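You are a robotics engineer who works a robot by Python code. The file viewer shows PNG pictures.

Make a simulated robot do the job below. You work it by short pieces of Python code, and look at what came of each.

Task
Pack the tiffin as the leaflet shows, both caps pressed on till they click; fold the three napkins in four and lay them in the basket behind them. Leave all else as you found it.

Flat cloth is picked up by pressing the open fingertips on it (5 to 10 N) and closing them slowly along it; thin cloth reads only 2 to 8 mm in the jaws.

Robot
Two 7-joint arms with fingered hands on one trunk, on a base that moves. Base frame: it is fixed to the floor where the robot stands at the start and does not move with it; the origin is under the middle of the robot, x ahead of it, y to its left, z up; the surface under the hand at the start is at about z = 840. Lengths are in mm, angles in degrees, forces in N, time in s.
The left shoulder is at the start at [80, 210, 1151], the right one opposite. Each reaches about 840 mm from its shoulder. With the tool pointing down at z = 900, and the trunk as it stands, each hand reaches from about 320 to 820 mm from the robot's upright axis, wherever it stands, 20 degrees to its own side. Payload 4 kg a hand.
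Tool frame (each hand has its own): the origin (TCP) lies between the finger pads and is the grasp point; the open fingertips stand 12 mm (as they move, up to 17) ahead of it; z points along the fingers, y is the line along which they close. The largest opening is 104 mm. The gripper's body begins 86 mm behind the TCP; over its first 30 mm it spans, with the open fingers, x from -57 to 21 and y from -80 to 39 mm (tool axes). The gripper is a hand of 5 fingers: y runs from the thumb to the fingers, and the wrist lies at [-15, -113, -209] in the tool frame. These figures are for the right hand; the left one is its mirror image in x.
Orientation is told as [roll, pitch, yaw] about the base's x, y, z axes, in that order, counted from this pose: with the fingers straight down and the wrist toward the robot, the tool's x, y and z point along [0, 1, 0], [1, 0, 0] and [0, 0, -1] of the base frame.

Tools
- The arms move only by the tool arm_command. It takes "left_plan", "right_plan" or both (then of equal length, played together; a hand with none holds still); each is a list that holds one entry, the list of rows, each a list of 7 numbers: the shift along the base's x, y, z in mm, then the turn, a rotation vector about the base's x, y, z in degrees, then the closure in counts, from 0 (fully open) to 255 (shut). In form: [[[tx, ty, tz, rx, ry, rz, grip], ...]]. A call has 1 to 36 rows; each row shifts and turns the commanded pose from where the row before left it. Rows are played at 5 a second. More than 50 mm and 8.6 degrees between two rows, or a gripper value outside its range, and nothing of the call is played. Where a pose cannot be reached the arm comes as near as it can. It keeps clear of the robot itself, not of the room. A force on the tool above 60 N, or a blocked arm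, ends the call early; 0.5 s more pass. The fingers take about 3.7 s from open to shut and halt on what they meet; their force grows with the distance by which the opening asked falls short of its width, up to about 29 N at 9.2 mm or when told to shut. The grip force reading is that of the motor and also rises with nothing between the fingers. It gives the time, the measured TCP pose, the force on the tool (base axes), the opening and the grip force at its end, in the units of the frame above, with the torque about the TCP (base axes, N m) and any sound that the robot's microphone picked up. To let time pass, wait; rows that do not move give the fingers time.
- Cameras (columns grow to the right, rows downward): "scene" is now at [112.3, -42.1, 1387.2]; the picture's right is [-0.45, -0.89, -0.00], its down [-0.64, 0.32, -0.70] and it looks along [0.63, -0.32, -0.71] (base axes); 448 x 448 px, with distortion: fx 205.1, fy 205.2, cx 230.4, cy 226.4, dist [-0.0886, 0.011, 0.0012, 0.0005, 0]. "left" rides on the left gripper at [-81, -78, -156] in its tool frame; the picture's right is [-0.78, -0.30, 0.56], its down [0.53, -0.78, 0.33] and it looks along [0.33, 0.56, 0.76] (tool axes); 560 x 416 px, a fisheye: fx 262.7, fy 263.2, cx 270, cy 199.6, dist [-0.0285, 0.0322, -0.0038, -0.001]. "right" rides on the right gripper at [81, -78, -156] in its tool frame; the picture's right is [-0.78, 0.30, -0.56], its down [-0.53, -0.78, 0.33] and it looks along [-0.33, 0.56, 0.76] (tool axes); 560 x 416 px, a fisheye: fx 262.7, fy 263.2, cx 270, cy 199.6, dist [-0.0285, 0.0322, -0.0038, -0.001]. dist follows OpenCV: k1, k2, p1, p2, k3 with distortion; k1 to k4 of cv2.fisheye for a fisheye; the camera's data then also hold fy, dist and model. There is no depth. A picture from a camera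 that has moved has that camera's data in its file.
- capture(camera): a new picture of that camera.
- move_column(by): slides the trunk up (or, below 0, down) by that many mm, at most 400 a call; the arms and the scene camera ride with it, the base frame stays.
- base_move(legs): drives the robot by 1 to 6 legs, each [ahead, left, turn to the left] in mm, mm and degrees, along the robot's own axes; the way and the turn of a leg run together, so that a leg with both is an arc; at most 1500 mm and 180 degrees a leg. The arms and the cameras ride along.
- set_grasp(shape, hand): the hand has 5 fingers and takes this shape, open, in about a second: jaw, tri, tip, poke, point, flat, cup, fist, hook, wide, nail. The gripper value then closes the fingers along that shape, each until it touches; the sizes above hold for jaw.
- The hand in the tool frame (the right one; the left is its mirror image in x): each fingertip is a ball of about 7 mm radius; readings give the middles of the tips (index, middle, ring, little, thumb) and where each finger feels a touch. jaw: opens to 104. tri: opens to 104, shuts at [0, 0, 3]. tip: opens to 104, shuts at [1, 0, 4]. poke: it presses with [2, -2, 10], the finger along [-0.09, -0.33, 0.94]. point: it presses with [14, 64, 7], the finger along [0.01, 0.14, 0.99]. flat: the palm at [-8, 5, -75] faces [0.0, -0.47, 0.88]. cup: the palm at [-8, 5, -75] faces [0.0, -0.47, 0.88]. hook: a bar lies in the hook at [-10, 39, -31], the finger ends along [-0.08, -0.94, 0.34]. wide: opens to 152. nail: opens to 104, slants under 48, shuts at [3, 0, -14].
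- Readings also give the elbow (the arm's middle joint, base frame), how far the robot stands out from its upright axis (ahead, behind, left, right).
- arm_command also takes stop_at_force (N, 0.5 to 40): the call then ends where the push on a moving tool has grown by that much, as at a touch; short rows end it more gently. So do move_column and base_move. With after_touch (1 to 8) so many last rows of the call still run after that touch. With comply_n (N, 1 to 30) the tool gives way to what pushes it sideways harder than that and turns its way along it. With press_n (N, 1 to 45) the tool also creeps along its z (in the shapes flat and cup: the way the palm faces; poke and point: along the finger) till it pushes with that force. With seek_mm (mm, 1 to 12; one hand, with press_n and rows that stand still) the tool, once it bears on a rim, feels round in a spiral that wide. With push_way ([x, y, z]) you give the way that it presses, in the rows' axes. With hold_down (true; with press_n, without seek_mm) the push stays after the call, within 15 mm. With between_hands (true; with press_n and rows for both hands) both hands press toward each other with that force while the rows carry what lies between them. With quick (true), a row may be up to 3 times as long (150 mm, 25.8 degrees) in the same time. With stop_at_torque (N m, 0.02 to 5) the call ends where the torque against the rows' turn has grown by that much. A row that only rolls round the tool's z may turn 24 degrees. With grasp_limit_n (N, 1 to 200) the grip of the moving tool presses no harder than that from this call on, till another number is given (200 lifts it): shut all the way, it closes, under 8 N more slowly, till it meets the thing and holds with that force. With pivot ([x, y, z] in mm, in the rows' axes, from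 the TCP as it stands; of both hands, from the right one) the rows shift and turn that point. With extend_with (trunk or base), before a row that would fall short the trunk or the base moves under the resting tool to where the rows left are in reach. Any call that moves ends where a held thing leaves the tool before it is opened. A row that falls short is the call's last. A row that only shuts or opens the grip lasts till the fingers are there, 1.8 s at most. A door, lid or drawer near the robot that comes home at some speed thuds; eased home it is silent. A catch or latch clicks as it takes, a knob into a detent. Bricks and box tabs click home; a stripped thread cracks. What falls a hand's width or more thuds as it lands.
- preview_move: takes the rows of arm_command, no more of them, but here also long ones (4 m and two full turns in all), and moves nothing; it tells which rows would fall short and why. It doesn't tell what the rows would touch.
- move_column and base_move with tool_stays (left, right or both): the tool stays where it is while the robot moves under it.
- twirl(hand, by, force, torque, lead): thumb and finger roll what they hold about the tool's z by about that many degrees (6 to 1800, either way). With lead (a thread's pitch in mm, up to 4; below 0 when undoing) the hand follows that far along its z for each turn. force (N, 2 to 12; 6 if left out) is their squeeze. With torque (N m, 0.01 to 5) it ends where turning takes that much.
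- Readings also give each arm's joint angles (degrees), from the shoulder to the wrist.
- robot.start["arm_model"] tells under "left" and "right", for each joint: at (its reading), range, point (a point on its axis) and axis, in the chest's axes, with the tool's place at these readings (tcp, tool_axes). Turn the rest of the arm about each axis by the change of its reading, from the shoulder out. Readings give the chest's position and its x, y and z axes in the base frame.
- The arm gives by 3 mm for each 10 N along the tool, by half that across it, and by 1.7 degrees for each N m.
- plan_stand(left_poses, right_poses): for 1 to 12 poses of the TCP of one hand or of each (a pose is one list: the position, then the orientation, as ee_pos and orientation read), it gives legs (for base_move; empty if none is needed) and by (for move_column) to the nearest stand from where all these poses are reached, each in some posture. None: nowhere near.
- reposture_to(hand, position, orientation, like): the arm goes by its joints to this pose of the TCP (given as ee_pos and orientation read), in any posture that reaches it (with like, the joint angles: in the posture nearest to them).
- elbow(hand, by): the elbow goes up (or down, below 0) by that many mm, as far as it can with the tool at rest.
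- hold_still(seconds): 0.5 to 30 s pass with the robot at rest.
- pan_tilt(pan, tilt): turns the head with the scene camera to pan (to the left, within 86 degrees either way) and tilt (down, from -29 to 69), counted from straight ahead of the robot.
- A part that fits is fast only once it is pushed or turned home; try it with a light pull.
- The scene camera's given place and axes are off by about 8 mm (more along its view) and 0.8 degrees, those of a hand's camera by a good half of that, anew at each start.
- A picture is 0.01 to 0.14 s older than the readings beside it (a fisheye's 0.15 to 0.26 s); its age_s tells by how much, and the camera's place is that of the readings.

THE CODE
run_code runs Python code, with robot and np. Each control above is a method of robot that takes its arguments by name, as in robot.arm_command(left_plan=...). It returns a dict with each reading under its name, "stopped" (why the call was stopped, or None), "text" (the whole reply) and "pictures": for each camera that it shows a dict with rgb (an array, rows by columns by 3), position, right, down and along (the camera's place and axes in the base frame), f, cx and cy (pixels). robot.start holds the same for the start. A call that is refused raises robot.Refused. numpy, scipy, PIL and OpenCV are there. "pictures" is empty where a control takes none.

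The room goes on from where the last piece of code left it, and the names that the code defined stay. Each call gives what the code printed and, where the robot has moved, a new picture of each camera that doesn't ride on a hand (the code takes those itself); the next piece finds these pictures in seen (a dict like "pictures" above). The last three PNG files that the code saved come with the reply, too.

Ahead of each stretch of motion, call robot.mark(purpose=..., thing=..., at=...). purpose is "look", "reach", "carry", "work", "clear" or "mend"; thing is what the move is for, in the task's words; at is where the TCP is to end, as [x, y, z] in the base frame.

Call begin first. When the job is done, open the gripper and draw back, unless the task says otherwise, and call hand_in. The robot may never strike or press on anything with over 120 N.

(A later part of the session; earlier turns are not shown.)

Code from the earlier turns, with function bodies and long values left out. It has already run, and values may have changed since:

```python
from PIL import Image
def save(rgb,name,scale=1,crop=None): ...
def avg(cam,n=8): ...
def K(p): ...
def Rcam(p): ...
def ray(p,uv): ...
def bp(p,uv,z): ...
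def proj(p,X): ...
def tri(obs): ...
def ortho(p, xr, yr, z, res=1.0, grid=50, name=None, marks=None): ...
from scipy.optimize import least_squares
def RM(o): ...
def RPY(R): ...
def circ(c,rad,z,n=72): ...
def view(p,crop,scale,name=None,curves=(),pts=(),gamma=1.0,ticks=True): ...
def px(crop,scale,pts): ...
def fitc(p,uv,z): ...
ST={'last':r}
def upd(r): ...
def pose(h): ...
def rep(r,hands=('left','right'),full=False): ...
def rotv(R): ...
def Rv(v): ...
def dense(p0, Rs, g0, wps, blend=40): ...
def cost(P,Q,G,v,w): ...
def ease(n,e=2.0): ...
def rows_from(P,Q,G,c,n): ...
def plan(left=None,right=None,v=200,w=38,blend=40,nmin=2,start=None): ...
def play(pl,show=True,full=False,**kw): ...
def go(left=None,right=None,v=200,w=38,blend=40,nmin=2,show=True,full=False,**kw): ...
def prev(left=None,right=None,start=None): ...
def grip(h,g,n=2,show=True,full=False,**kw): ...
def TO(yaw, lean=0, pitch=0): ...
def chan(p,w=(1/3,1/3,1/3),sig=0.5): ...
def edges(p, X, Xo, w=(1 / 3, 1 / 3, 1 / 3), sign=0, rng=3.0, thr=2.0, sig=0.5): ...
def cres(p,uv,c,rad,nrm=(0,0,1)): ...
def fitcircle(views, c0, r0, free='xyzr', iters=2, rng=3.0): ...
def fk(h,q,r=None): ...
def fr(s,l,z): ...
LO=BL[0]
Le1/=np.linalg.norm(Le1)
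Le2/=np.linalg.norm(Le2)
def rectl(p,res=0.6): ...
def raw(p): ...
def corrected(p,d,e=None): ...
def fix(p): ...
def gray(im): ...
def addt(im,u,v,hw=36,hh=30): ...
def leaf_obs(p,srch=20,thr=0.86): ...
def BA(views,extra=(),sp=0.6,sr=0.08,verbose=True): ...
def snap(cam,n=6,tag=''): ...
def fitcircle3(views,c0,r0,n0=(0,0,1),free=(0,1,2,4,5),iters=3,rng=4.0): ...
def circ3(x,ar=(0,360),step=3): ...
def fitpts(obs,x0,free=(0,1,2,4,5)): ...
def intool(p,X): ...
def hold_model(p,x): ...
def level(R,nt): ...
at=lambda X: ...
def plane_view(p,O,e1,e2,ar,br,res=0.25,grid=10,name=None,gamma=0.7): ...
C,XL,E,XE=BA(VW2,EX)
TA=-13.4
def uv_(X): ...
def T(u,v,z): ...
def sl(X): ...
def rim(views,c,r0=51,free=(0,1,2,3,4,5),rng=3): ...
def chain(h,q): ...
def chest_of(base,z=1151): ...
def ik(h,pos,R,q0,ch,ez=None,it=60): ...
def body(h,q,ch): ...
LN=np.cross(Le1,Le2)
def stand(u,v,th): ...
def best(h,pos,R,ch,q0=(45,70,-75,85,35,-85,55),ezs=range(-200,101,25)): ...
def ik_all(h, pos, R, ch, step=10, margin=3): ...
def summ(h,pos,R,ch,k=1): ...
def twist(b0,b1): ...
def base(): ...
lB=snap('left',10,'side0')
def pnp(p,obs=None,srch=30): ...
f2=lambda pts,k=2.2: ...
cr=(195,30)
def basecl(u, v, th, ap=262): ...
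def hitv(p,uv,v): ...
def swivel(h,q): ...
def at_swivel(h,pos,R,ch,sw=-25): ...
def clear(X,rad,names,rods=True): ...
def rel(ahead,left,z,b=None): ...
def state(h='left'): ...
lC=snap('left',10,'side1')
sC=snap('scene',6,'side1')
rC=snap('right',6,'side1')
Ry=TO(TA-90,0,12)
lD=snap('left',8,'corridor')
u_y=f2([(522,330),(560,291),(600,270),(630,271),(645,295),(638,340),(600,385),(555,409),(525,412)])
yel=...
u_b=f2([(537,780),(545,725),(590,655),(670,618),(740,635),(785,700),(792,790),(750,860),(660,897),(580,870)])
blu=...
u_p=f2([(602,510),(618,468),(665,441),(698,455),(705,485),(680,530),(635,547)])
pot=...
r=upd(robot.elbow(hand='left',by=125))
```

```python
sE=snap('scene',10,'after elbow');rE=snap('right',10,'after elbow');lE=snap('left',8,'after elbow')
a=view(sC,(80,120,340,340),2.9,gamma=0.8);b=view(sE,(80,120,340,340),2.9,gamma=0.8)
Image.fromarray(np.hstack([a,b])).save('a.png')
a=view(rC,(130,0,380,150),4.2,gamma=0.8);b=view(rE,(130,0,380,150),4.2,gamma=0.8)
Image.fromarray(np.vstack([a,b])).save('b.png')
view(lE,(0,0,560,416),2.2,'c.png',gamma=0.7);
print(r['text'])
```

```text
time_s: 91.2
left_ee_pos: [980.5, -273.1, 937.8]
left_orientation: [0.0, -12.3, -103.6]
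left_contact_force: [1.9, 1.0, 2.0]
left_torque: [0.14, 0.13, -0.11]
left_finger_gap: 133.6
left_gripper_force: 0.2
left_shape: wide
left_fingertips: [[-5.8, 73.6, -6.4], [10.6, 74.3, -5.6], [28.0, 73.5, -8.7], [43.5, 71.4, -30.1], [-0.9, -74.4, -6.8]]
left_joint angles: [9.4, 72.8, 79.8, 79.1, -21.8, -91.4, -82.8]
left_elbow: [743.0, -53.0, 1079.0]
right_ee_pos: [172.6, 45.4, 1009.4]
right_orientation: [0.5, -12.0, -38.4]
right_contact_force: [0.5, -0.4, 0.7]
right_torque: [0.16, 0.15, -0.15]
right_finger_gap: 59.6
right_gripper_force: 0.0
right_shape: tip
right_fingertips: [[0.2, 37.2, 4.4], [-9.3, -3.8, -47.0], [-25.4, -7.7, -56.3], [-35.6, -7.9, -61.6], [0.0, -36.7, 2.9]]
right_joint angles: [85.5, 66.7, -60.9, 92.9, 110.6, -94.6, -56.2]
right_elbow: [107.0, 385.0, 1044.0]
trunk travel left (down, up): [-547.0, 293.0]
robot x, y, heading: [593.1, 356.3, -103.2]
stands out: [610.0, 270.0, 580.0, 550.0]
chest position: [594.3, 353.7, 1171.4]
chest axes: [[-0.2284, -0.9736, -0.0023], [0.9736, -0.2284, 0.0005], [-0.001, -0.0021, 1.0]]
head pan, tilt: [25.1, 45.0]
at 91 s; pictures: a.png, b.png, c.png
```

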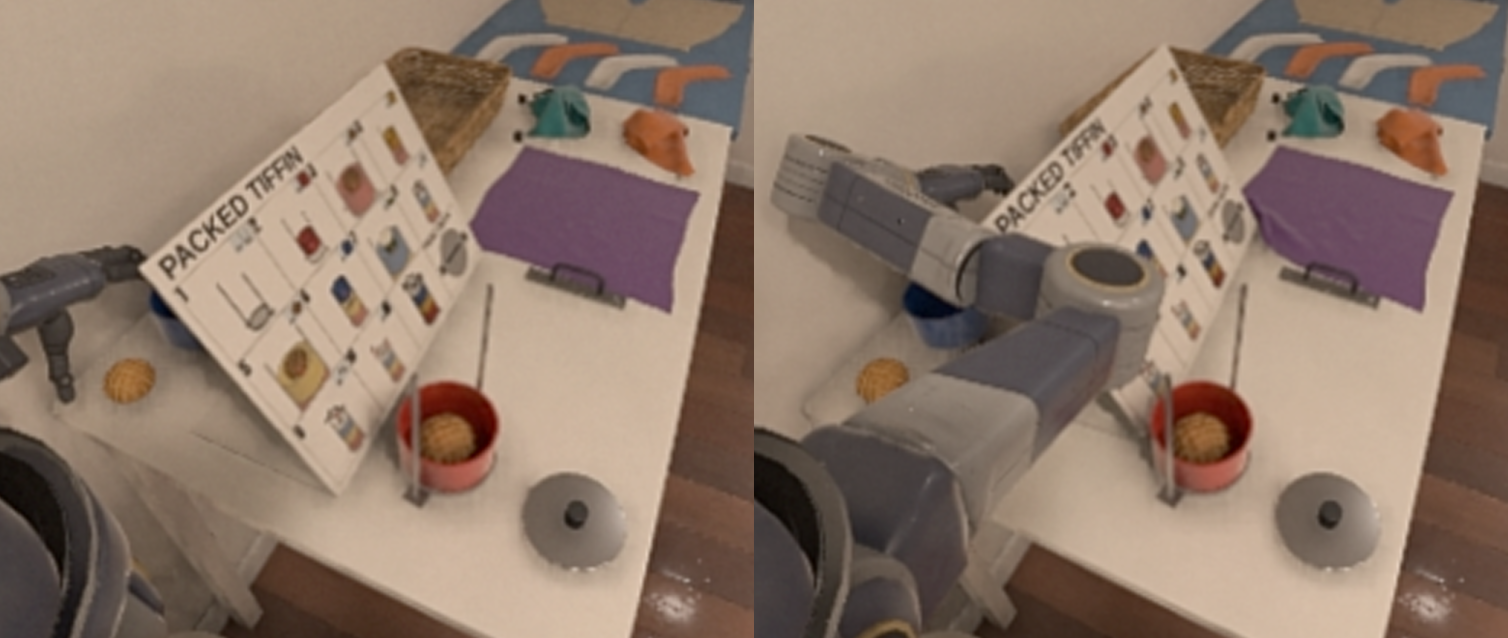

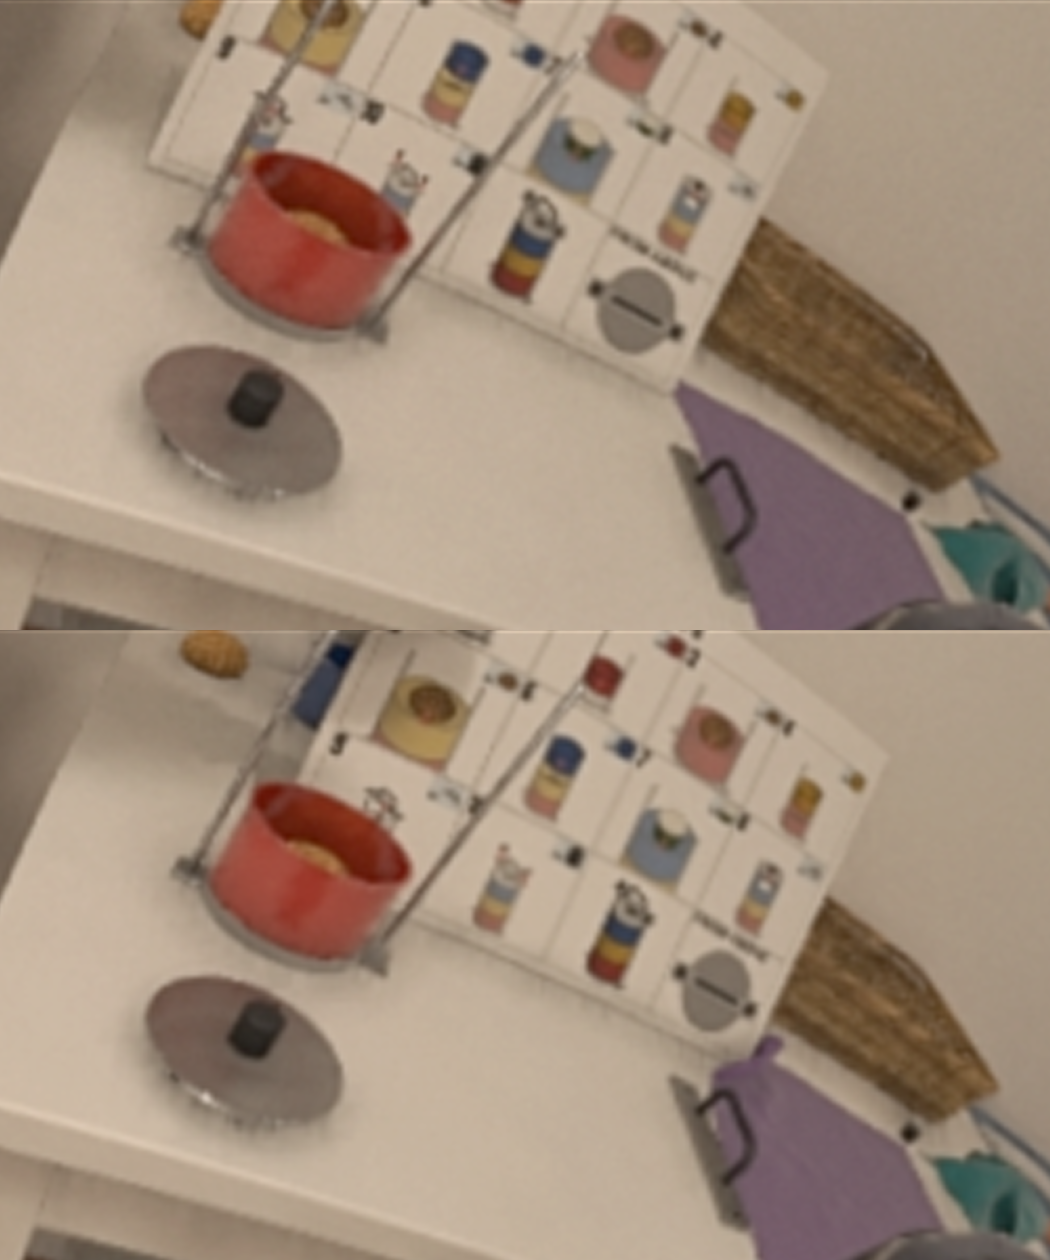

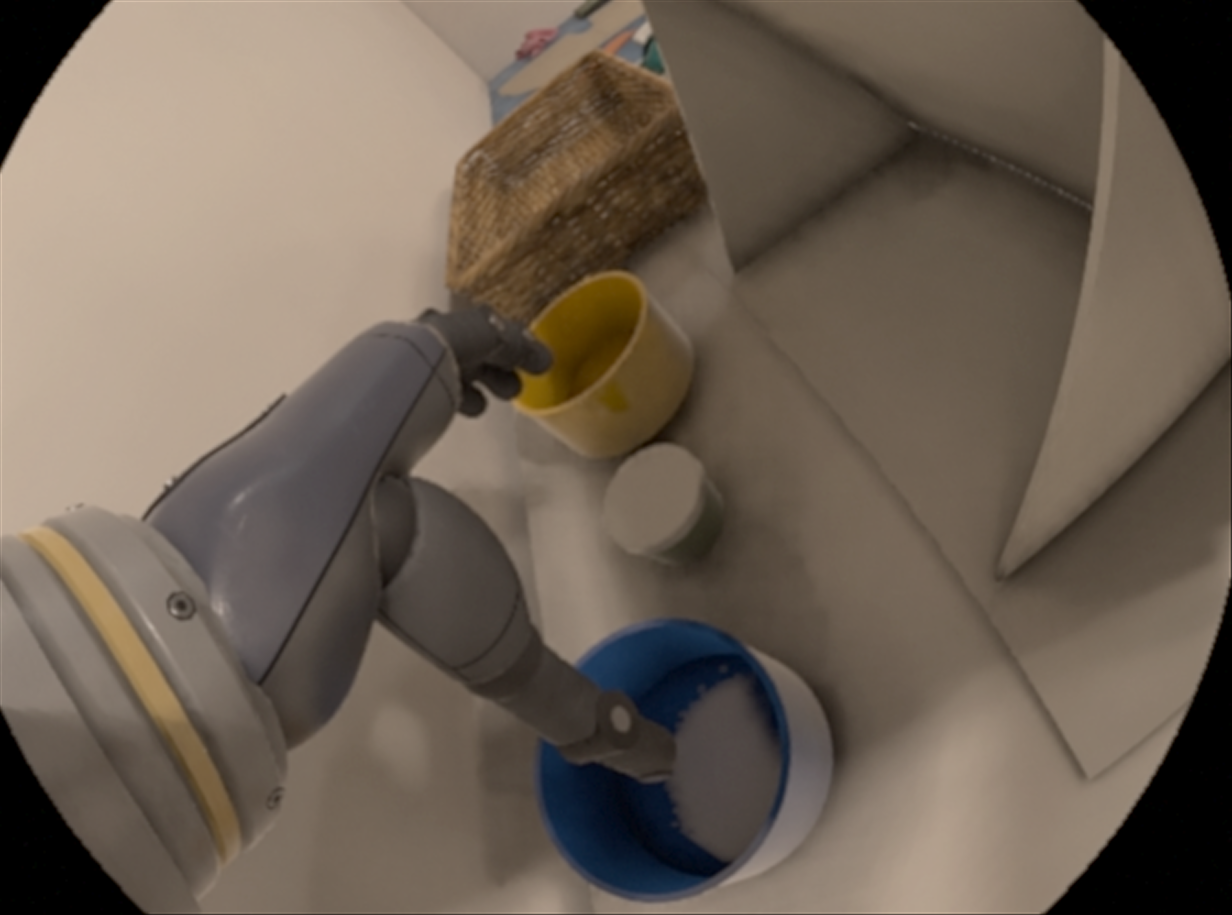

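```python
LO0,Le10,Le20,XL0=LO.copy(),Le1.copy(),Le2.copy(),XL.copy()
LC0=T(400,257,840)
def set_leaf(du,dv,da):
    global LO,Le1,Le2,LN,XL,LEAF
    R=Rv([0,0,da]);d=T(du,dv,0)-T(0,0,0);LEAF=np.array([du,dv,da])
    LO=LC0+R@(LO0-LC0)+d;Le1=R@Le10;Le2=R@Le20;LN=np.cross(Le1,Le2);XL=LC0+(XL0-LC0)@R.T+d
def find_leaf(views,guess,srch=40,iters=2):
    x=np.array(guess,float)
    for it in range(iters):
        set_leaf(*x);O=[leaf_obs(p,srch=srch if it==0 else 10,thr=0.82) for p in views]
        def f(y):
            set_leaf(*y)
            return np.concatenate([(proj(p,XL[list(o)])-np.array(list(o.values()))).ravel() for p,o in zip(views,O) if o])
        s=least_squares(f,x,loss='cauchy',f_scale=1.0);x=s.x
    set_leaf(*x);print('leaflet du,dv,turn',x,'n',[len(o) for o in O],'mad',round(float(np.median(np.abs(s.fun))),2));return x
print('before:');x0=find_leaf([sC,rC],(0,0,0))
print('fins now',uv_(bp(lE,f2([(1001,577),(736,272),(1087,779)]),842)))
x1=find_leaf([sE,rE],(0,85,0))
def clear(X,rad,names,rods=True):
    d=X-LO;a=d@Le1;b=d@Le2;n=d@LN;U=uv_(X)
    dl=np.sqrt((a-np.clip(a,-5,420))**2+(b-np.clip(b,-10,300))**2+(n-np.clip(n,-6,0))**2)-rad
    U0=uv_(LC0+(X-LC0-(T(LEAF[0],LEAF[1],0)-T(0,0,0)))@Rv([0,0,LEAF[2]]))
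    for vf,ub in ((134,487),(388,495)):
        A=np.array([ub,840.]);B=np.array([ub-66,1070.]);t=np.clip((U0[:,[0,2]]-A)@(B-A)/((B-A)@(B-A)),0,1)
        dl=np.minimum(dl,np.sqrt(((U0[:,[0,2]]-A-t[:,None]*(B-A))**2).sum(1)+(U0[:,1]-vf)**2)-rad-2)
    dw=679-U[:,0]-rad
    out={'leaf':(round(dl.min()),names[dl.argmin()]),'wall':(round(dw.min()),names[dw.argmin()])}
    arm=np.array([n_ in('upper','elbow','fore') for n_ in names]);out['arm']=round(dl[arm].min())
    dt=np.sqrt(np.minimum(U[arm,1],0)**2+np.minimum(U[arm,0],0)**2+np.maximum(U[arm,2]-840,0)**2)-rad[arm];out['table']=round(dt.min())
    dr=np.min([np.sqrt(((X[:,:2]-fr(0,l,0)[:2])**2).sum(1)+np.maximum(X[:,2]-1048,0)**2) for l in (-60.4,60.4)],0)-rad-3
    out['rod']=(round(dr.min()),names[dr.argmin()])
    return out
state()
def chest():
    r=ST['last'];return (np.array(r['chest position']),np.array(r['chest axes']).T)
ch=chest();p,R=pose('left')
def sweep(h,pos,R,ch,q0,step=8,n=30):
    q,e=ik(h,pos,R,q0,ch);sols=[q]
    for sgn in (1,-1):
        qq=q.copy();pv=None
        for k in range(n):
            p_,Rq,pts,axs=chain(h,qq);J=np.vstack([np.cross(axs,p_-pts).T,200*axs.T]);nn=np.linalg.svd(J)[2][-1]
            nn=nn*sgn if pv is None else nn*np.sign(nn@pv)
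            pv=nn;q2,e=ik(h,pos,R,qq+step*nn,ch,None,15)
            if e>0.5 or np.linalg.norm(q2-qq)<step*0.4: break
            qq=q2;sols.append(qq) if sgn==1 else sols.insert(0,qq)
    return sols
SW=sweep('left',p,R,ch,ST['last']['left_joint angles'],12,22)
for q in SW: print(round(swivel('left',q)),np.round(q),np.round(uv_(ch[0]+ch[1]@chain('left',q)[2][3])),clear(*body('left',q,ch)))
```

```text
before:
leaflet du,dv,turn [-2.3 -0.5  0.4] n [16, 7] mad 0.16
fins now [[461.4 199.1 842. ]
 [485.5 454.  842. ]
 [466.8 114.  842. ]]
leaflet du,dv,turn [-16.9  75.7   4. ] n [11, 10] mad 0.32
stand [  54.8 -272.5] 89.8 tcp [577.5 250.  937.8] elbow [ 295.5   90.9 1079. ] sw -161 {'leaf': (-19, 'fore'), 'wall': (36, 'wrist'), 'arm': -19, 'table': 164, 'rod': (16, 'elbow')} out [610.0, 270.0, 580.0, 550.0]
123 [  26.  116.  143.   79.  -74.  -56. -114.] [ 373.   48. 1317.] {'leaf': (48, 'cam'), 'wall': (32, 'wrist'), 'arm': 82, 'table': 233, 'rod': (217, 'upper')}
131 [  21.  113.  135.   79.  -69.  -60. -112.] [ 356.   64. 1300.] {'leaf': (48, 'cam'), 'wall': (32, 'wrist'), 'arm': 70, 'table': 233, 'rod': (203, 'upper')}
139 [  18.  109.  128.   79.  -64.  -65. -110.] [ 340.   78. 1280.] {'leaf': (48, 'cam'), 'wall': (33, 'wrist'), 'arm': 58, 'table': 233, 'rod': (179, 'elbow')}
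147 [  15.  104.  120.   79.  -58.  -70. -107.] [ 326.   89. 1256.] {'leaf': (43, 'fore'), 'wall': (34, 'wrist'), 'arm': 43, 'table': 233, 'rod': (150, 'elbow')}
156 [  12.  100.  113.   79.  -53.  -74. -104.] [ 314.   98. 1229.] {'leaf': (26, 'fore'), 'wall': (35, 'wrist'), 'arm': 26, 'table': 233, 'rod': (120, 'elbow')}
164 [  10.   94.  106.   79.  -47.  -79. -100.] [ 304.  104. 1199.] {'leaf': (8, 'fore'), 'wall': (37, 'wrist'), 'arm': 8, 'table': 233, 'rod': (90, 'elbow')}
173 [  9.  89. 100.  79. -41. -83. -96.] [ 297.  106. 1169.] {'leaf': (-9, 'fore'), 'wall': (38, 'wrist'), 'arm': -9, 'table': 233, 'rod': (61, 'elbow')}
-178 [  8.  83.  93.  79. -35. -86. -92.] [ 293.  104. 1138.] {'leaf': (-24, 'fore'), 'wall': (40, 'wrist'), 'arm': -24, 'table': 221, 'rod': (36, 'elbow')}
-170 [  8.  78.  86.  79. -28. -89. -87.] [ 293.   99. 1108.] {'leaf': (-29, 'fore'), 'wall': (40, 'wrist'), 'arm': -29, 'table': 191, 'rod': (18, 'elbow')}
-161 [  9.  73.  80.  79. -22. -91. -83.] [ 295.   91. 1079.] {'leaf': (-21, 'fore'), 'wall': (38, 'wrist'), 'arm': -21, 'table': 163, 'rod': (14, 'elbow')}
-153 [ 10.  68.  73.  79. -15. -93. -78.] [ 300.   80. 1052.] {'leaf': (-13, 'fore'), 'wall': (36, 'wrist'), 'arm': -13, 'table': 138, 'rod': (15, 'elbow')}
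-145 [ 12.  63.  66.  79.  -9. -94. -73.] [ 308.   67. 1027.] {'leaf': (-3, 'fore'), 'wall': (34, 'wrist'), 'arm': -3, 'table': 115, 'rod': (16, 'elbow')}
-137 [ 15.  59.  59.  79.  -3. -94. -68.] [ 318.   53. 1006.] {'leaf': (10, 'fore'), 'wall': (32, 'wrist'), 'arm': 10, 'table': 95, 'rod': (26, 'elbow')}
-130 [ 18.  55.  51.  79.   4. -94. -63.] [329.  36. 987.] {'leaf': (22, 'elbow'), 'wall': (31, 'wrist'), 'arm': 22, 'table': 79, 'rod': (40, 'elbow')}
-123 [ 22.  51.  43.  79.   9. -94. -58.] [341.  20. 972.] {'leaf': (33, 'elbow'), 'wall': (29, 'wrist'), 'arm': 33, 'table': 67, 'rod': (56, 'elbow')}
-116 [ 27.  49.  35.  79.  15. -93. -54.] [354.   3. 960.] {'leaf': (48, 'cam'), 'wall': (28, 'wrist'), 'arm': 49, 'table': 58, 'rod': (75, 'elbow')}
-109 [ 31.  46.  27.  79.  20. -92. -50.] [368. -14. 951.] {'leaf': (48, 'cam'), 'wall': (27, 'wrist'), 'arm': 67, 'table': 56, 'rod': (94, 'elbow')}
-103 [ 37.  45.  18.  79.  25. -90. -46.] [382. -31. 945.] {'leaf': (48, 'cam'), 'wall': (26, 'wrist'), 'arm': 85, 'table': 57, 'rod': (115, 'elbow')}
-97 [ 42.  44.  10.  79.  30. -88. -43.] [396. -48. 941.] {'leaf': (48, 'cam'), 'wall': (25, 'wrist'), 'arm': 94, 'table': 56, 'rod': (136, 'elbow')}
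-91 [ 48.  44.   1.  79.  34. -86. -40.] [411. -65. 940.] {'leaf': (48, 'cam'), 'wall': (24, 'wrist'), 'arm': 100, 'table': 58, 'rod': (157, 'elbow')}
-85 [ 53.  44.  -8.  79.  39. -84. -36.] [425. -81. 941.] {'leaf': (48, 'cam'), 'wall': (23, 'wrist'), 'arm': 106, 'table': 64, 'rod': (179, 'elbow')}
-78 [ 59.  45. -17.  79.  43. -81. -33.] [440. -97. 944.] {'leaf': (48, 'cam'), 'wall': (22, 'wrist'), 'arm': 111, 'table': 75, 'rod': (201, 'elbow')}
-72 [ 64.  46. -25.  79.  48. -78. -31.] [ 456. -113.  950.] {'leaf': (48, 'cam'), 'wall': (22, 'wrist'), 'arm': 117, 'table': 88, 'rod': (223, 'upper')}
-65 [ 69.  48. -34.  79.  52. -75. -28.] [ 472. -130.  959.] {'leaf': (48, 'cam'), 'wall': (21, 'wrist'), 'arm': 121, 'table': 105, 'rod': (233, 'upper')}
-58 [ 74.  51. -43.  79.  57. -71. -25.] [ 488. -145.  971.] {'leaf': (48, 'cam'), 'wall': (21, 'wrist'), 'arm': 123, 'table': 124, 'rod': (238, 'cam')}
-51 [ 78.  54. -51.  79.  62. -67. -22.] [ 503. -160.  986.] {'leaf': (48, 'cam'), 'wall': (20, 'wrist'), 'arm': 126, 'table': 145, 'rod': (238, 'cam')}
-43 [ 81.  59. -59.  79.  67. -63. -20.] [ 519. -174. 1005.] {'leaf': (48, 'cam'), 'wall': (20, 'wrist'), 'arm': 128, 'table': 168, 'rod': (238, 'cam')}
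-35 [ 84.  63. -66.  79.  72. -58. -18.] [ 533. -186. 1028.] {'leaf': (48, 'cam'), 'wall': (20, 'wrist'), 'arm': 130, 'table': 191, 'rod': (238, 'cam')}
-26 [ 86.  68. -74.  79.  77. -53. -16.] [ 546. -195. 1054.] {'leaf': (48, 'cam'), 'wall': (20, 'wrist'), 'arm': 130, 'table': 207, 'rod': (238, 'cam')}
-18 [ 87.  73. -81.  79.  83. -47. -15.] [ 556. -202. 1082.] {'leaf': (48, 'cam'), 'wall': (20, 'wrist'), 'arm': 130, 'table': 220, 'rod': (238, 'cam')}
-9 [ 88.  79. -87.  79.  89. -42. -14.] [ 563. -205. 1112.] {'leaf': (48, 'cam'), 'wall': (19, 'wrist'), 'arm': 130, 'table': 231, 'rod': (238, 'cam')}
-1 [ 88.  84. -94.  79.  96. -37. -15.] [ 568. -204. 1142.] {'leaf': (48, 'cam'), 'wall': (20, 'wrist'), 'arm': 130, 'table': 233, 'rod': (238, 'cam')}
at 91 s; pictures: none, as the robot has not moved
```

```python
robot.mark(purpose="mend",thing="elbow clear of the leaflet",at=pose('left')[0].tolist())
r=upd(robot.elbow(hand='left',by=-140));rep(r,['left'],True);state()
sF=snap('scene',6);rF=snap('right',6);x1=find_leaf([sF,rF],LEAF)
ch=chest();q0=r['left_joint angles']
for tgt in (T(574,417,935),T(572,415,877)):
    for q in sweep('left',tgt,TO(TA-90,0,11),ch,q0,15,6):
        print(round(swivel('left',q)),np.round(q),np.round(uv_(ch[0]+ch[1]@chain('left',q)[2][3])),clear(*body('left',q,ch)))
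    print()
```

```text
left pos [981.1, -272.7, 937.5] ori [0.0, -12.0, -103.6] F [2.3, -0.4, 0.9] T [0.19, 0.27, -0.18] gap 133.6 gf 0.1
   tips [[-5.8, 73.6, -6.4], [10.6, 74.3, -5.6], [28.0, 73.5, -8.7], [43.5, 71.4, -30.1], [-0.9, -74.4, -6.8]] 
    q [37.4, 44.7, 17.5, 79.1, 25.5, -90.1, -46.2] elbow [857.0, 48.0, 945.0]
t 93.3 base [593.1, 356.3, -103.2] chest [595.1, 354.1, 1172.0]
stand [  54.8 -272.5] 89.8 tcp [578.  249.4 937.5] elbow [383.  -33.8 945. ] sw -102 {'leaf': (51, 'cam'), 'wall': (23, 'wrist'), 'arm': 88, 'table': 58, 'rod': (119, 'elbow')} out [610.0, 270.0, 580.0, 550.0]
leaflet du,dv,turn [-17.4  74.9   4. ] n [13, 5] mad 0.15
-167 [ 18.  81.  79.  34. -35. -61. -63.] [ 343.   93. 1122.] {'leaf': (-38, 'fore'), 'wall': (35, 'wrist'), 'arm': -38, 'table': 206, 'rod': (71, 'elbow')}
-156 [ 19.  78.  68.  34. -26. -63. -60.] [ 347.   88. 1102.] {'leaf': (-45, 'fore'), 'wall': (34, 'wrist'), 'arm': -45, 'table': 188, 'rod': (73, 'elbow')}
-145 [ 20.  75.  57.  34. -17. -64. -56.] [ 355.   81. 1085.] {'leaf': (-36, 'fore'), 'wall': (33, 'wrist'), 'arm': -36, 'table': 172, 'rod': (72, 'elbow')}
-134 [ 22.  73.  46.  34.  -8. -65. -53.] [ 364.   72. 1069.] {'leaf': (-30, 'fore'), 'wall': (32, 'wrist'), 'arm': -30, 'table': 160, 'rod': (72, 'elbow')}
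-123 [ 25.  71.  35.  34.   1. -65. -49.] [ 377.   62. 1057.] {'leaf': (-18, 'fore'), 'wall': (31, 'wrist'), 'arm': -18, 'table': 151, 'rod': (78, 'elbow')}
-113 [ 28.  69.  24.  34.  10. -64. -46.] [ 390.   51. 1048.] {'leaf': (-2, 'fore'), 'wall': (30, 'wrist'), 'arm': -2, 'table': 146, 'rod': (89, 'elbow')}
-102 [ 31.  68.  13.  34.  19. -64. -43.] [ 406.   40. 1042.] {'leaf': (9, 'elbow'), 'wall': (29, 'wrist'), 'arm': 9, 'table': 145, 'rod': (104, 'elbow')}
-92 [ 34.  68.   2.  34.  27. -63. -40.] [ 421.   29. 1040.] {'leaf': (23, 'elbow'), 'wall': (28, 'wrist'), 'arm': 23, 'table': 147, 'rod': (122, 'elbow')}
-81 [ 37.  68. -10.  34.  36. -61. -37.] [ 437.   18. 1041.] {'leaf': (25, 'cam'), 'wall': (27, 'wrist'), 'arm': 37, 'table': 145, 'rod': (140, 'elbow')}
-71 [ 41.  69. -21.  34.  45. -59. -34.] [ 453.    8. 1046.] {'leaf': (25, 'cam'), 'wall': (27, 'wrist'), 'arm': 47, 'table': 145, 'rod': (159, 'elbow')}
-60 [ 44.  70. -32.  34.  54. -57. -32.] [ 468.   -2. 1054.] {'leaf': (25, 'cam'), 'wall': (26, 'wrist'), 'arm': 56, 'table': 149, 'rod': (178, 'elbow')}
-49 [ 46.  72. -43.  34.  63. -54. -30.] [ 482.  -10. 1065.] {'leaf': (25, 'cam'), 'wall': (26, 'wrist'), 'arm': 64, 'table': 157, 'rod': (194, 'upper')}
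-39 [ 48.  74. -54.  34.  72. -51. -28.] [ 494.  -17. 1079.] {'leaf': (25, 'cam'), 'wall': (25, 'wrist'), 'arm': 71, 'table': 168, 'rod': (205, 'upper')}

-168 [ 19.  76.  82.  31. -32. -56. -67.] [ 347.   86. 1097.] {'leaf': (-38, 'fore'), 'wall': (38, 'wrist'), 'arm': -38, 'table': 176, 'rod': (66, 'elbow')}
-157 [ 20.  73.  70.  31. -23. -57. -64.] [ 350.   80. 1079.] {'leaf': (-34, 'fore'), 'wall': (37, 'wrist'), 'arm': -34, 'table': 164, 'rod': (69, 'elbow')}
-146 [ 21.  71.  59.  31. -14. -58. -60.] [ 355.   72. 1062.] {'leaf': (-29, 'fore'), 'wall': (36, 'wrist'), 'arm': -29, 'table': 150, 'rod': (66, 'elbow')}
-135 [ 23.  68.  48.  31.  -5. -58. -57.] [ 363.   63. 1048.] {'leaf': (-19, 'fore'), 'wall': (35, 'wrist'), 'arm': -19, 'table': 139, 'rod': (68, 'elbow')}
-124 [ 25.  66.  37.  31.   3. -58. -54.] [ 374.   53. 1036.] {'leaf': (-5, 'fore'), 'wall': (34, 'wrist'), 'arm': -5, 'table': 131, 'rod': (75, 'elbow')}
-113 [ 28.  65.  25.  31.  12. -58. -50.] [ 386.   42. 1028.] {'leaf': (8, 'elbow'), 'wall': (33, 'wrist'), 'arm': 8, 'table': 126, 'rod': (87, 'elbow')}
-103 [ 31.  64.  14.  31.  20. -57. -47.] [ 400.   32. 1022.] {'leaf': (19, 'elbow'), 'wall': (32, 'wrist'), 'arm': 19, 'table': 125, 'rod': (101, 'elbow')}
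-92 [ 34.  63.   2.  31.  29. -56. -44.] [ 414.   21. 1020.] {'leaf': (33, 'elbow'), 'wall': (31, 'wrist'), 'arm': 33, 'table': 127, 'rod': (117, 'elbow')}
-82 [ 37.  64.  -9.  31.  37. -55. -41.] [ 429.   11. 1021.] {'leaf': (48, 'elbow'), 'wall': (30, 'wrist'), 'arm': 48, 'table': 125, 'rod': (134, 'elbow')}
-71 [ 40.  64. -21.  31.  46. -53. -39.] [ 444.    2. 1025.] {'leaf': (52, 'cam'), 'wall': (30, 'wrist'), 'arm': 58, 'table': 125, 'rod': (152, 'elbow')}
-61 [ 43.  66. -32.  31.  55. -51. -36.] [ 458.   -6. 1032.] {'leaf': (52, 'cam'), 'wall': (29, 'wrist'), 'arm': 66, 'table': 128, 'rod': (170, 'elbow')}
-50 [ 45.  67. -43.  31.  64. -48. -35.] [ 472.  -13. 1042.] {'leaf': (52, 'cam'), 'wall': (29, 'wrist'), 'arm': 72, 'table': 135, 'rod': (188, 'elbow')}
-40 [ 47.  69. -54.  31.  73. -46. -33.] [ 484.  -19. 1055.] {'leaf': (52, 'cam'), 'wall': (28, 'wrist'), 'arm': 76, 'table': 144, 'rod': (198, 'upper')}
at 93 s; pictures: scene
```

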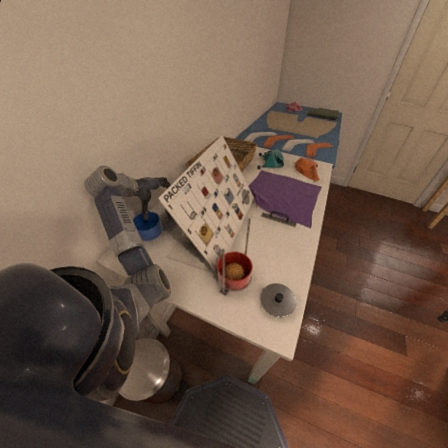

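```python
def jpath(h,q0,q1,ch,n=9):
    for t in np.linspace(0,1,n):
        q=np.array(q0)*(1-t)+np.array(q1)*t;p,R,pts,_=chain(h,q)
        print(round(t,2),uv_(ch[0]+ch[1]@p),np.round(RPY(ch[1]@R)),clear(*body(h,q,ch)))
def pick_sw(h,pos,R,ch,q0,sw):
    return min(sweep(h,pos,R,ch,q0,5,40),key=lambda q:abs((swivel(h,q)-sw+180)%360-180))
Ry=TO(TA-90,0,11)
tgt=T(575,335,945)
q1=pick_sw('left',tgt,Ry,ch,q0,-55);print(q1,swivel('left',q1))
jpath('left',q0,q1,ch)
```

```text
[ 59.5  60.9 -40.9  60.8  55.5 -65.2 -23.3] -55.117737810002254
0.0 [579.9 247.1 937.8] [  -0.  -12. -103.] {'leaf': (51, 'cam'), 'wall': (23, 'wrist'), 'arm': 88, 'table': 58, 'rod': (119, 'elbow')}
0.12 [576.4 269.7 953.9] [   1.  -14. -105.] {'leaf': (42, 'cam'), 'wall': (25, 'wrist'), 'arm': 81, 'table': 64, 'rod': (130, 'elbow')}
0.25 [572. 289. 966.] [   2.  -15. -106.] {'leaf': (35, 'cam'), 'wall': (28, 'wrist'), 'arm': 77, 'table': 70, 'rod': (144, 'elbow')}
0.38 [567.5 305.1 973.6] [   2.  -15. -107.] {'leaf': (29, 'cam'), 'wall': (31, 'wrist'), 'arm': 75, 'table': 75, 'rod': (158, 'elbow')}
0.5 [564.  318.  976.5] [   2.  -15. -107.] {'leaf': (25, 'cam'), 'wall': (32, 'wrist'), 'arm': 75, 'table': 82, 'rod': (173, 'elbow')}
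0.62 [562.3 327.5 974.8] [   2.  -15. -107.] {'leaf': (22, 'cam'), 'wall': (33, 'wrist'), 'arm': 77, 'table': 90, 'rod': (188, 'elbow')}
0.75 [563.1 333.7 968.7] [   1.  -14. -107.] {'leaf': (22, 'cam'), 'wall': (32, 'wrist'), 'arm': 81, 'table': 98, 'rod': (204, 'elbow')}
0.88 [567.2 336.3 958.6] [   1.  -13. -105.] {'leaf': (25, 'cam'), 'wall': (29, 'wrist'), 'arm': 88, 'table': 108, 'rod': (214, 'upper')}
1.0 [575. 335. 945.] [   0.  -11. -103.] {'leaf': (32, 'cam'), 'wall': (24, 'wrist'), 'arm': 96, 'table': 119, 'rod': (222, 'upper')}
at 93 s; pictures: none, as the robot has not moved
```

```python
robot.mark(purpose="reach",thing="yellow tin",at=T(573,416,877).tolist())
r=upd(robot.reposture_to(hand='left',position=tgt.tolist(),orientation=RPY(Ry).tolist(),like=q1.tolist()));rep(r,['left'],True);state()
lF=snap('left',8,'near yellow')
yel=fitcircle([(lF,(0,0.3,0.7),1,(-150,-10)),(lD,(0,0.3,0.7),1,(-170,-60))],T(587,417,900),48.7,'xy',rng=4,iters=3);print(uv_(yel[:3]))
view(lF,(180,110,400,340),5,'a.png',curves=[circ(yel,48.7,900),circ(yel,51.6,900),circ3(pot)],gamma=0.6);
```

```text
left pos [958.2, -355.0, 944.4] ori [0.1, -11.0, -103.5] F [2.7, 1.0, 1.2] T [0.14, 0.31, -0.03] gap 133.6 gf 0.0
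   tips [[-5.8, 73.6, -6.4], [10.6, 74.3, -5.6], [28.0, 73.5, -8.7], [43.5, 71.4, -30.1], [-0.9, -74.4, -6.8]] 
    q [59.1, 60.0, -38.7, 61.2, 54.3, -66.1, -24.1] elbow [971.0, 64.0, 1008.0]
t 95.4 base [593.1, 356.3, -103.2] chest [595.1, 353.7, 1171.7]
stand [  54.8 -272.5] 89.8 tcp [574.8 334.8 944.4] elbow [ 490.2  -75.8 1008. ] sw -57 {'leaf': (34, 'cam'), 'wall': (22, 'wrist'), 'arm': 97, 'table': 114, 'rod': (220, 'upper')} out [690.0, 270.0, 580.0, 550.0]
circle [950.19, -433.73, 900.0, 48.7] n [22, 36] mad 0.3
[585.3 413.2 900. ]
at 95 s; pictures: scene, a.png
```

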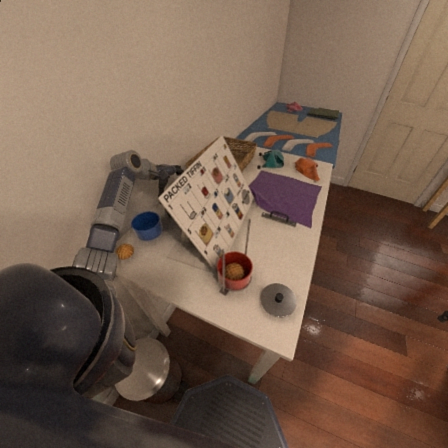

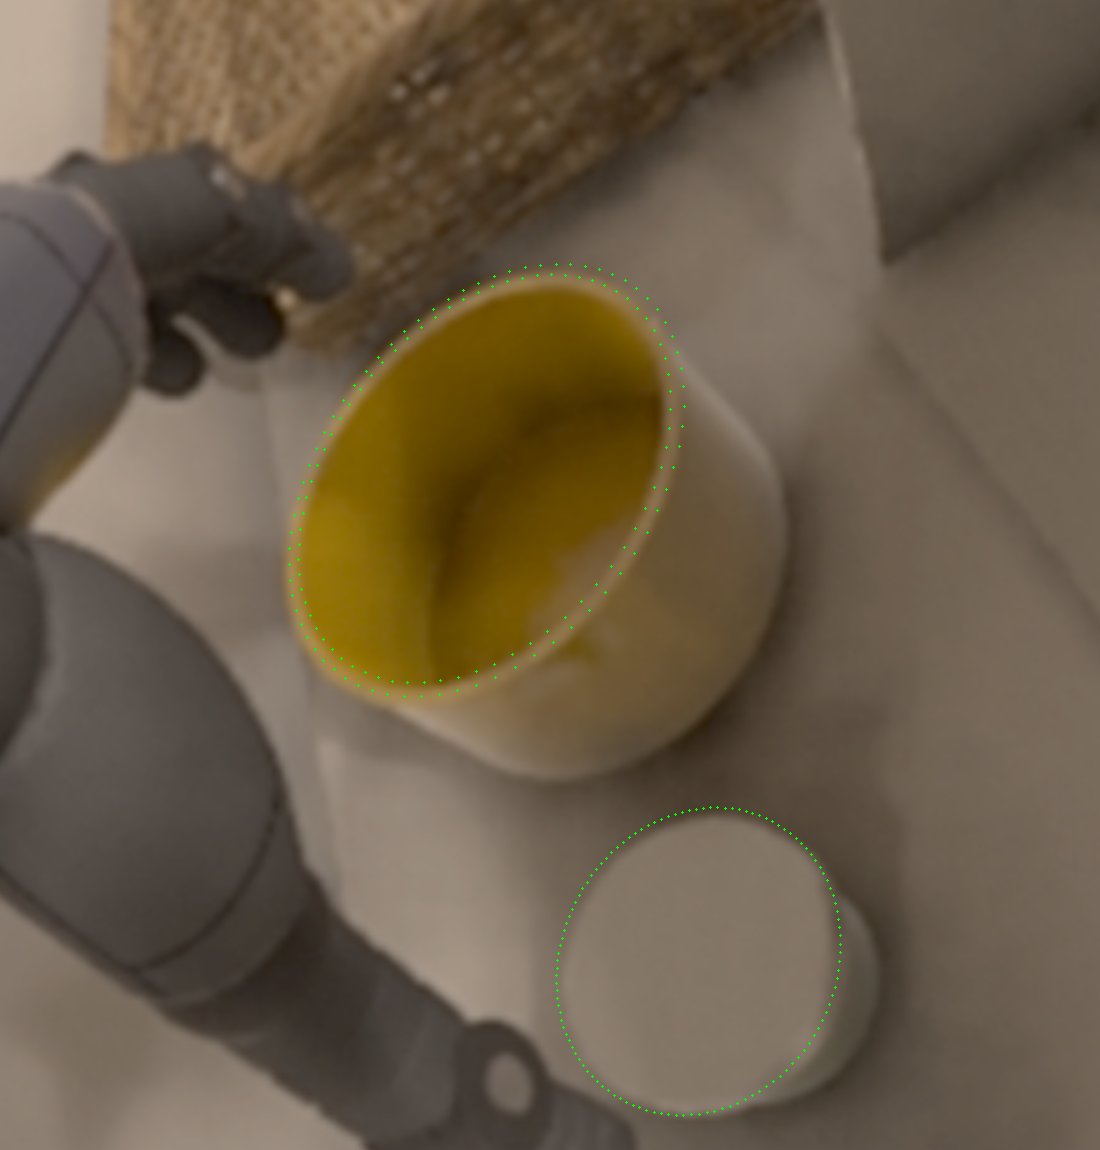

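```python
Ry=TO(TA-90,3,8)
r=go(left=[(T(578,412,932),Ry,54)],v=90,show=False);state();print(r['left_finger_gap'])
assert clear(*body('left',r['left_joint angles'],chest()))['arm']>25
r=go(left=[(T(575.5,413,882),Ry,54)],v=60,full=True);state()
lG=snap('left',4,'round yellow')
view(lG,(180,110,400,380),4,'a.png',curves=[circ(yel,51.6,900),circ3(pot)],gamma=0.6);
r=grip('left',255,n=2,grasp_limit_n=12,full=True)
lH=snap('left',8,'yellow gripped')
view(lH,(180,110,400,380),4,'b.png',curves=[circ(yel,51.6,900),circ3(pot)],gamma=0.6);
```

```text
stand [  54.8 -272.5] 89.8 tcp [578.  412.6 932.5] elbow [ 473.1   -4.9 1060. ] sw -55 {'leaf': (22, 'cam'), 'wall': (30, 'wrist'), 'arm': 57, 'table': 153, 'rod': (187, 'elbow')} out [770.0, 270.0, 580.0, 550.0]
121.2
  > left joints allow a turn about the tool's z of: [20.0, -90.0]
left pos [940.9, -431.1, 881.2] ori [2.9, -8.1, -103.6] F [2.1, 0.3, 1.0] T [0.02, 0.14, -0.19] gap 119.7 gf 0.1
   tips [[-5.7, 67.7, -2.1], [10.5, 67.5, -1.4], [27.3, 68.5, -4.8], [42.5, 63.7, -24.0], [-0.3, -67.6, -3.7]] 
    q [43.4, 67.3, -36.8, 31.4, 53.6, -51.9, -32.9] elbow [928.0, 3.0, 1041.0]
t 99.0 base [593.1, 356.3, -103.2] chest [594.8, 353.4, 1171.8]
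stand [  54.8 -272.5] 89.8 tcp [575.6 412.8 881.2] elbow [ 462.5   -6.5 1041. ] sw -56 {'leaf': (46, 'cam'), 'wall': (33, 'wrist'), 'arm': 63, 'table': 135, 'rod': (177, 'elbow')} out [770.0, 270.0, 580.0, 550.0]
  > left joints allow a turn about the tool's z of: [20.0, -90.0]
left pos [940.2, -431.8, 884.0] ori [2.9, -8.5, -103.7] F [1.4, -0.4, 3.2] T [-0.08, 0.24, 0.03] gap 104.2 gf 4.9
    left_mean force [1.88, 0.03, 1.98]
    left_touch [[-6.3, 50.4, -7.2], [11.4, 51.6, 3.1], [26.3, 50.0, -1.9], None, [0.7, -47.0, -22.5]]
   tips [[-6.8, 60.9, 2.0], [11.5, 58.0, 4.1], [27.4, 54.4, 1.6], [42.7, 54.6, -16.7], [-0.4, -61.4, 1.3]] 
    q [43.5, 67.2, -36.7, 31.8, 53.7, -51.7, -32.9] elbow [928.0, 3.0, 1041.0]
t 100.1 base [593.1, 356.3, -103.2] chest [594.5, 353.9, 1171.8]
at 100 s; pictures: scene, a.png, b.png
```

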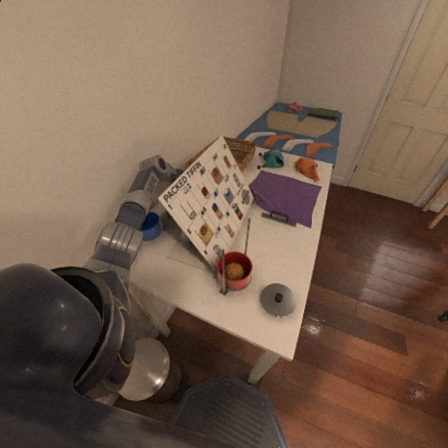

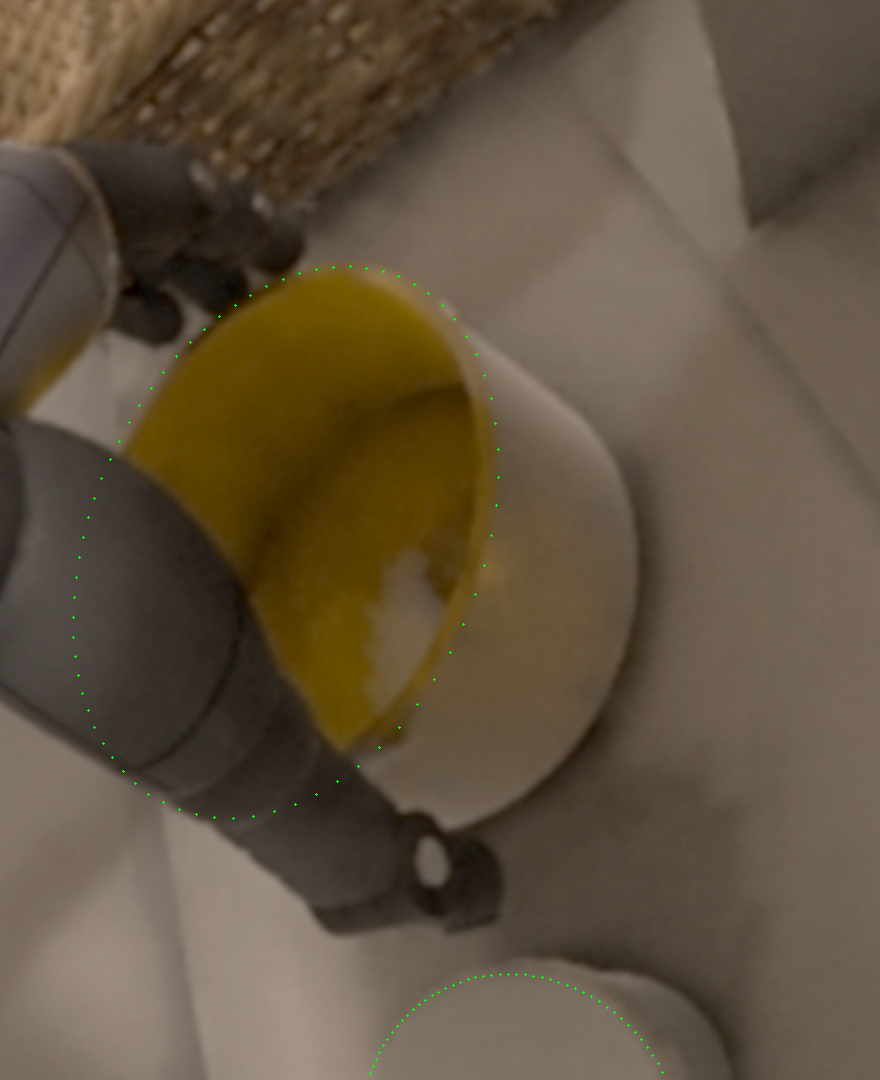

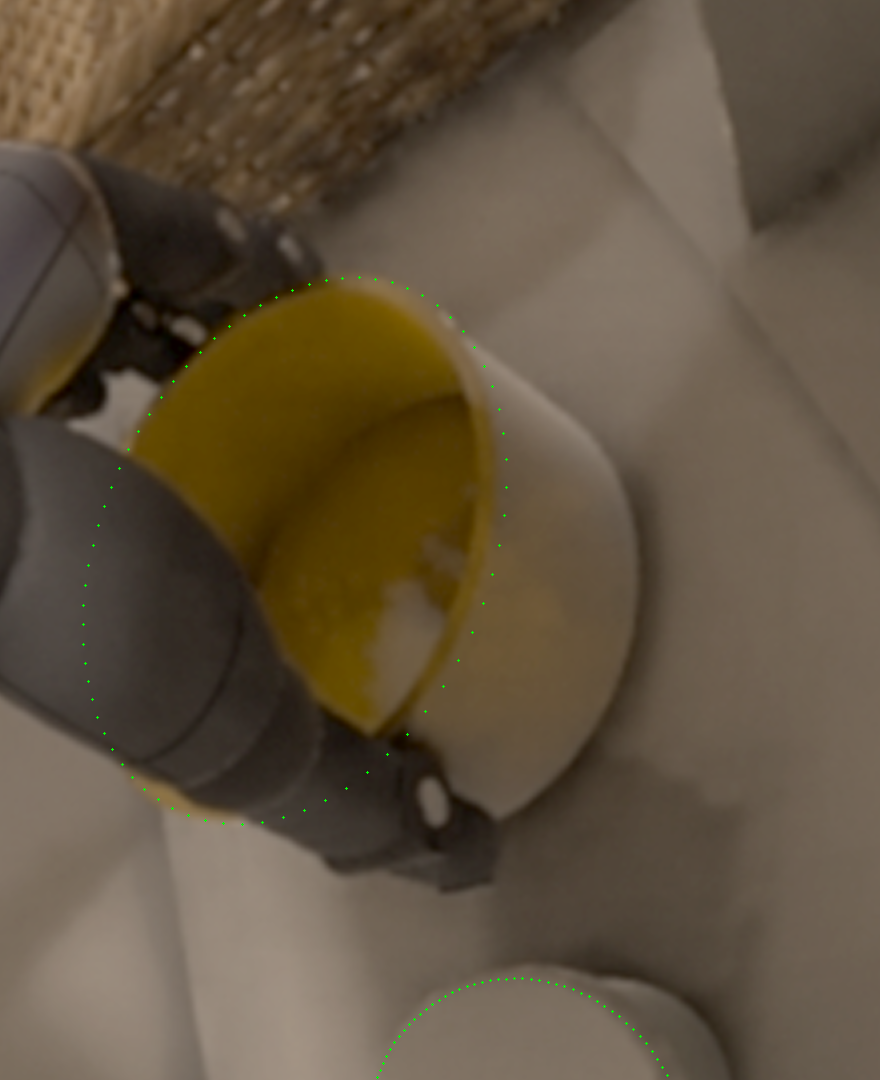

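```python
robot.mark(purpose="carry",thing="yellow tin",at=fr(0,-12,940).tolist())
r=grip('left',255,n=2,full=True)
r=go(left=[(T(578,411,915),Ry),(T(584,385,958),)],v=70,full=True);state()
lI=snap('left',8,'yellow lifted')
view(lI,(180,110,400,380),4,'b.png',gamma=0.6);
```

```text
> left joints allow a turn about the tool's z of: [20.0, -90.0]
left pos [940.3, -431.9, 884.0] ori [2.9, -8.6, -103.7] F [1.4, -0.2, 3.4] T [-0.07, 0.23, 0.03] gap 104.2 gf 4.9
    left_mean force [1.38, -0.2, 3.35]
    left_touch [[-6.0, 51.0, -8.5], [12.2, 52.5, 3.0], [25.9, 49.8, -2.8], None, [0.4, -46.2, -21.7]]
   tips [[-6.8, 60.9, 2.0], [11.5, 58.0, 4.1], [27.4, 54.4, 1.6], [42.7, 54.6, -16.7], [-0.4, -61.4, 1.3]] 
    q [43.5, 67.2, -36.6, 31.8, 53.8, -51.7, -32.9] elbow [928.0, 3.0, 1041.0]
t 100.6 base [593.1, 356.3, -103.2] chest [594.5, 353.8, 1171.8]
STOPPED: stopped in row 5 (left hand): the held thing left the tool; the commanded pose is now the measured one
  > left joints allow a turn about the tool's z of: [20.0, -90.0]
  > stopped in row 5 (left hand): the held thing left the tool; the commanded pose is now the measured one
left pos [949.7, -419.4, 930.4] ori [2.9, -7.5, -103.1] F [1.6, 0.5, -0.8] T [-0.05, 0.14, -0.08] gap 93.0 gf 0.1
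   tips [[-5.9, 48.6, 5.7], [11.5, 51.3, 3.8], [27.3, 51.8, -0.1], [42.9, 49.9, -16.2], [-0.4, -44.3, 5.1]] 
    q [47.0, 69.8, -39.0, 38.4, 53.4, -58.6, -27.5] elbow [946.0, 8.0, 1054.0]
t 101.9 base [593.1, 356.3, -103.2] chest [594.9, 353.7, 1172.3]
stand [  54.8 -272.5] 89.8 tcp [581.5 399.4 930.4] elbow [ 478.8  -15.5 1054. ] sw -54 {'leaf': (27, 'cam'), 'wall': (27, 'wrist'), 'arm': 67, 'table': 147, 'rod': (194, 'upper')} out [740.0, 270.0, 580.0, 550.0]
at 105 s; pictures: scene, b.png
```

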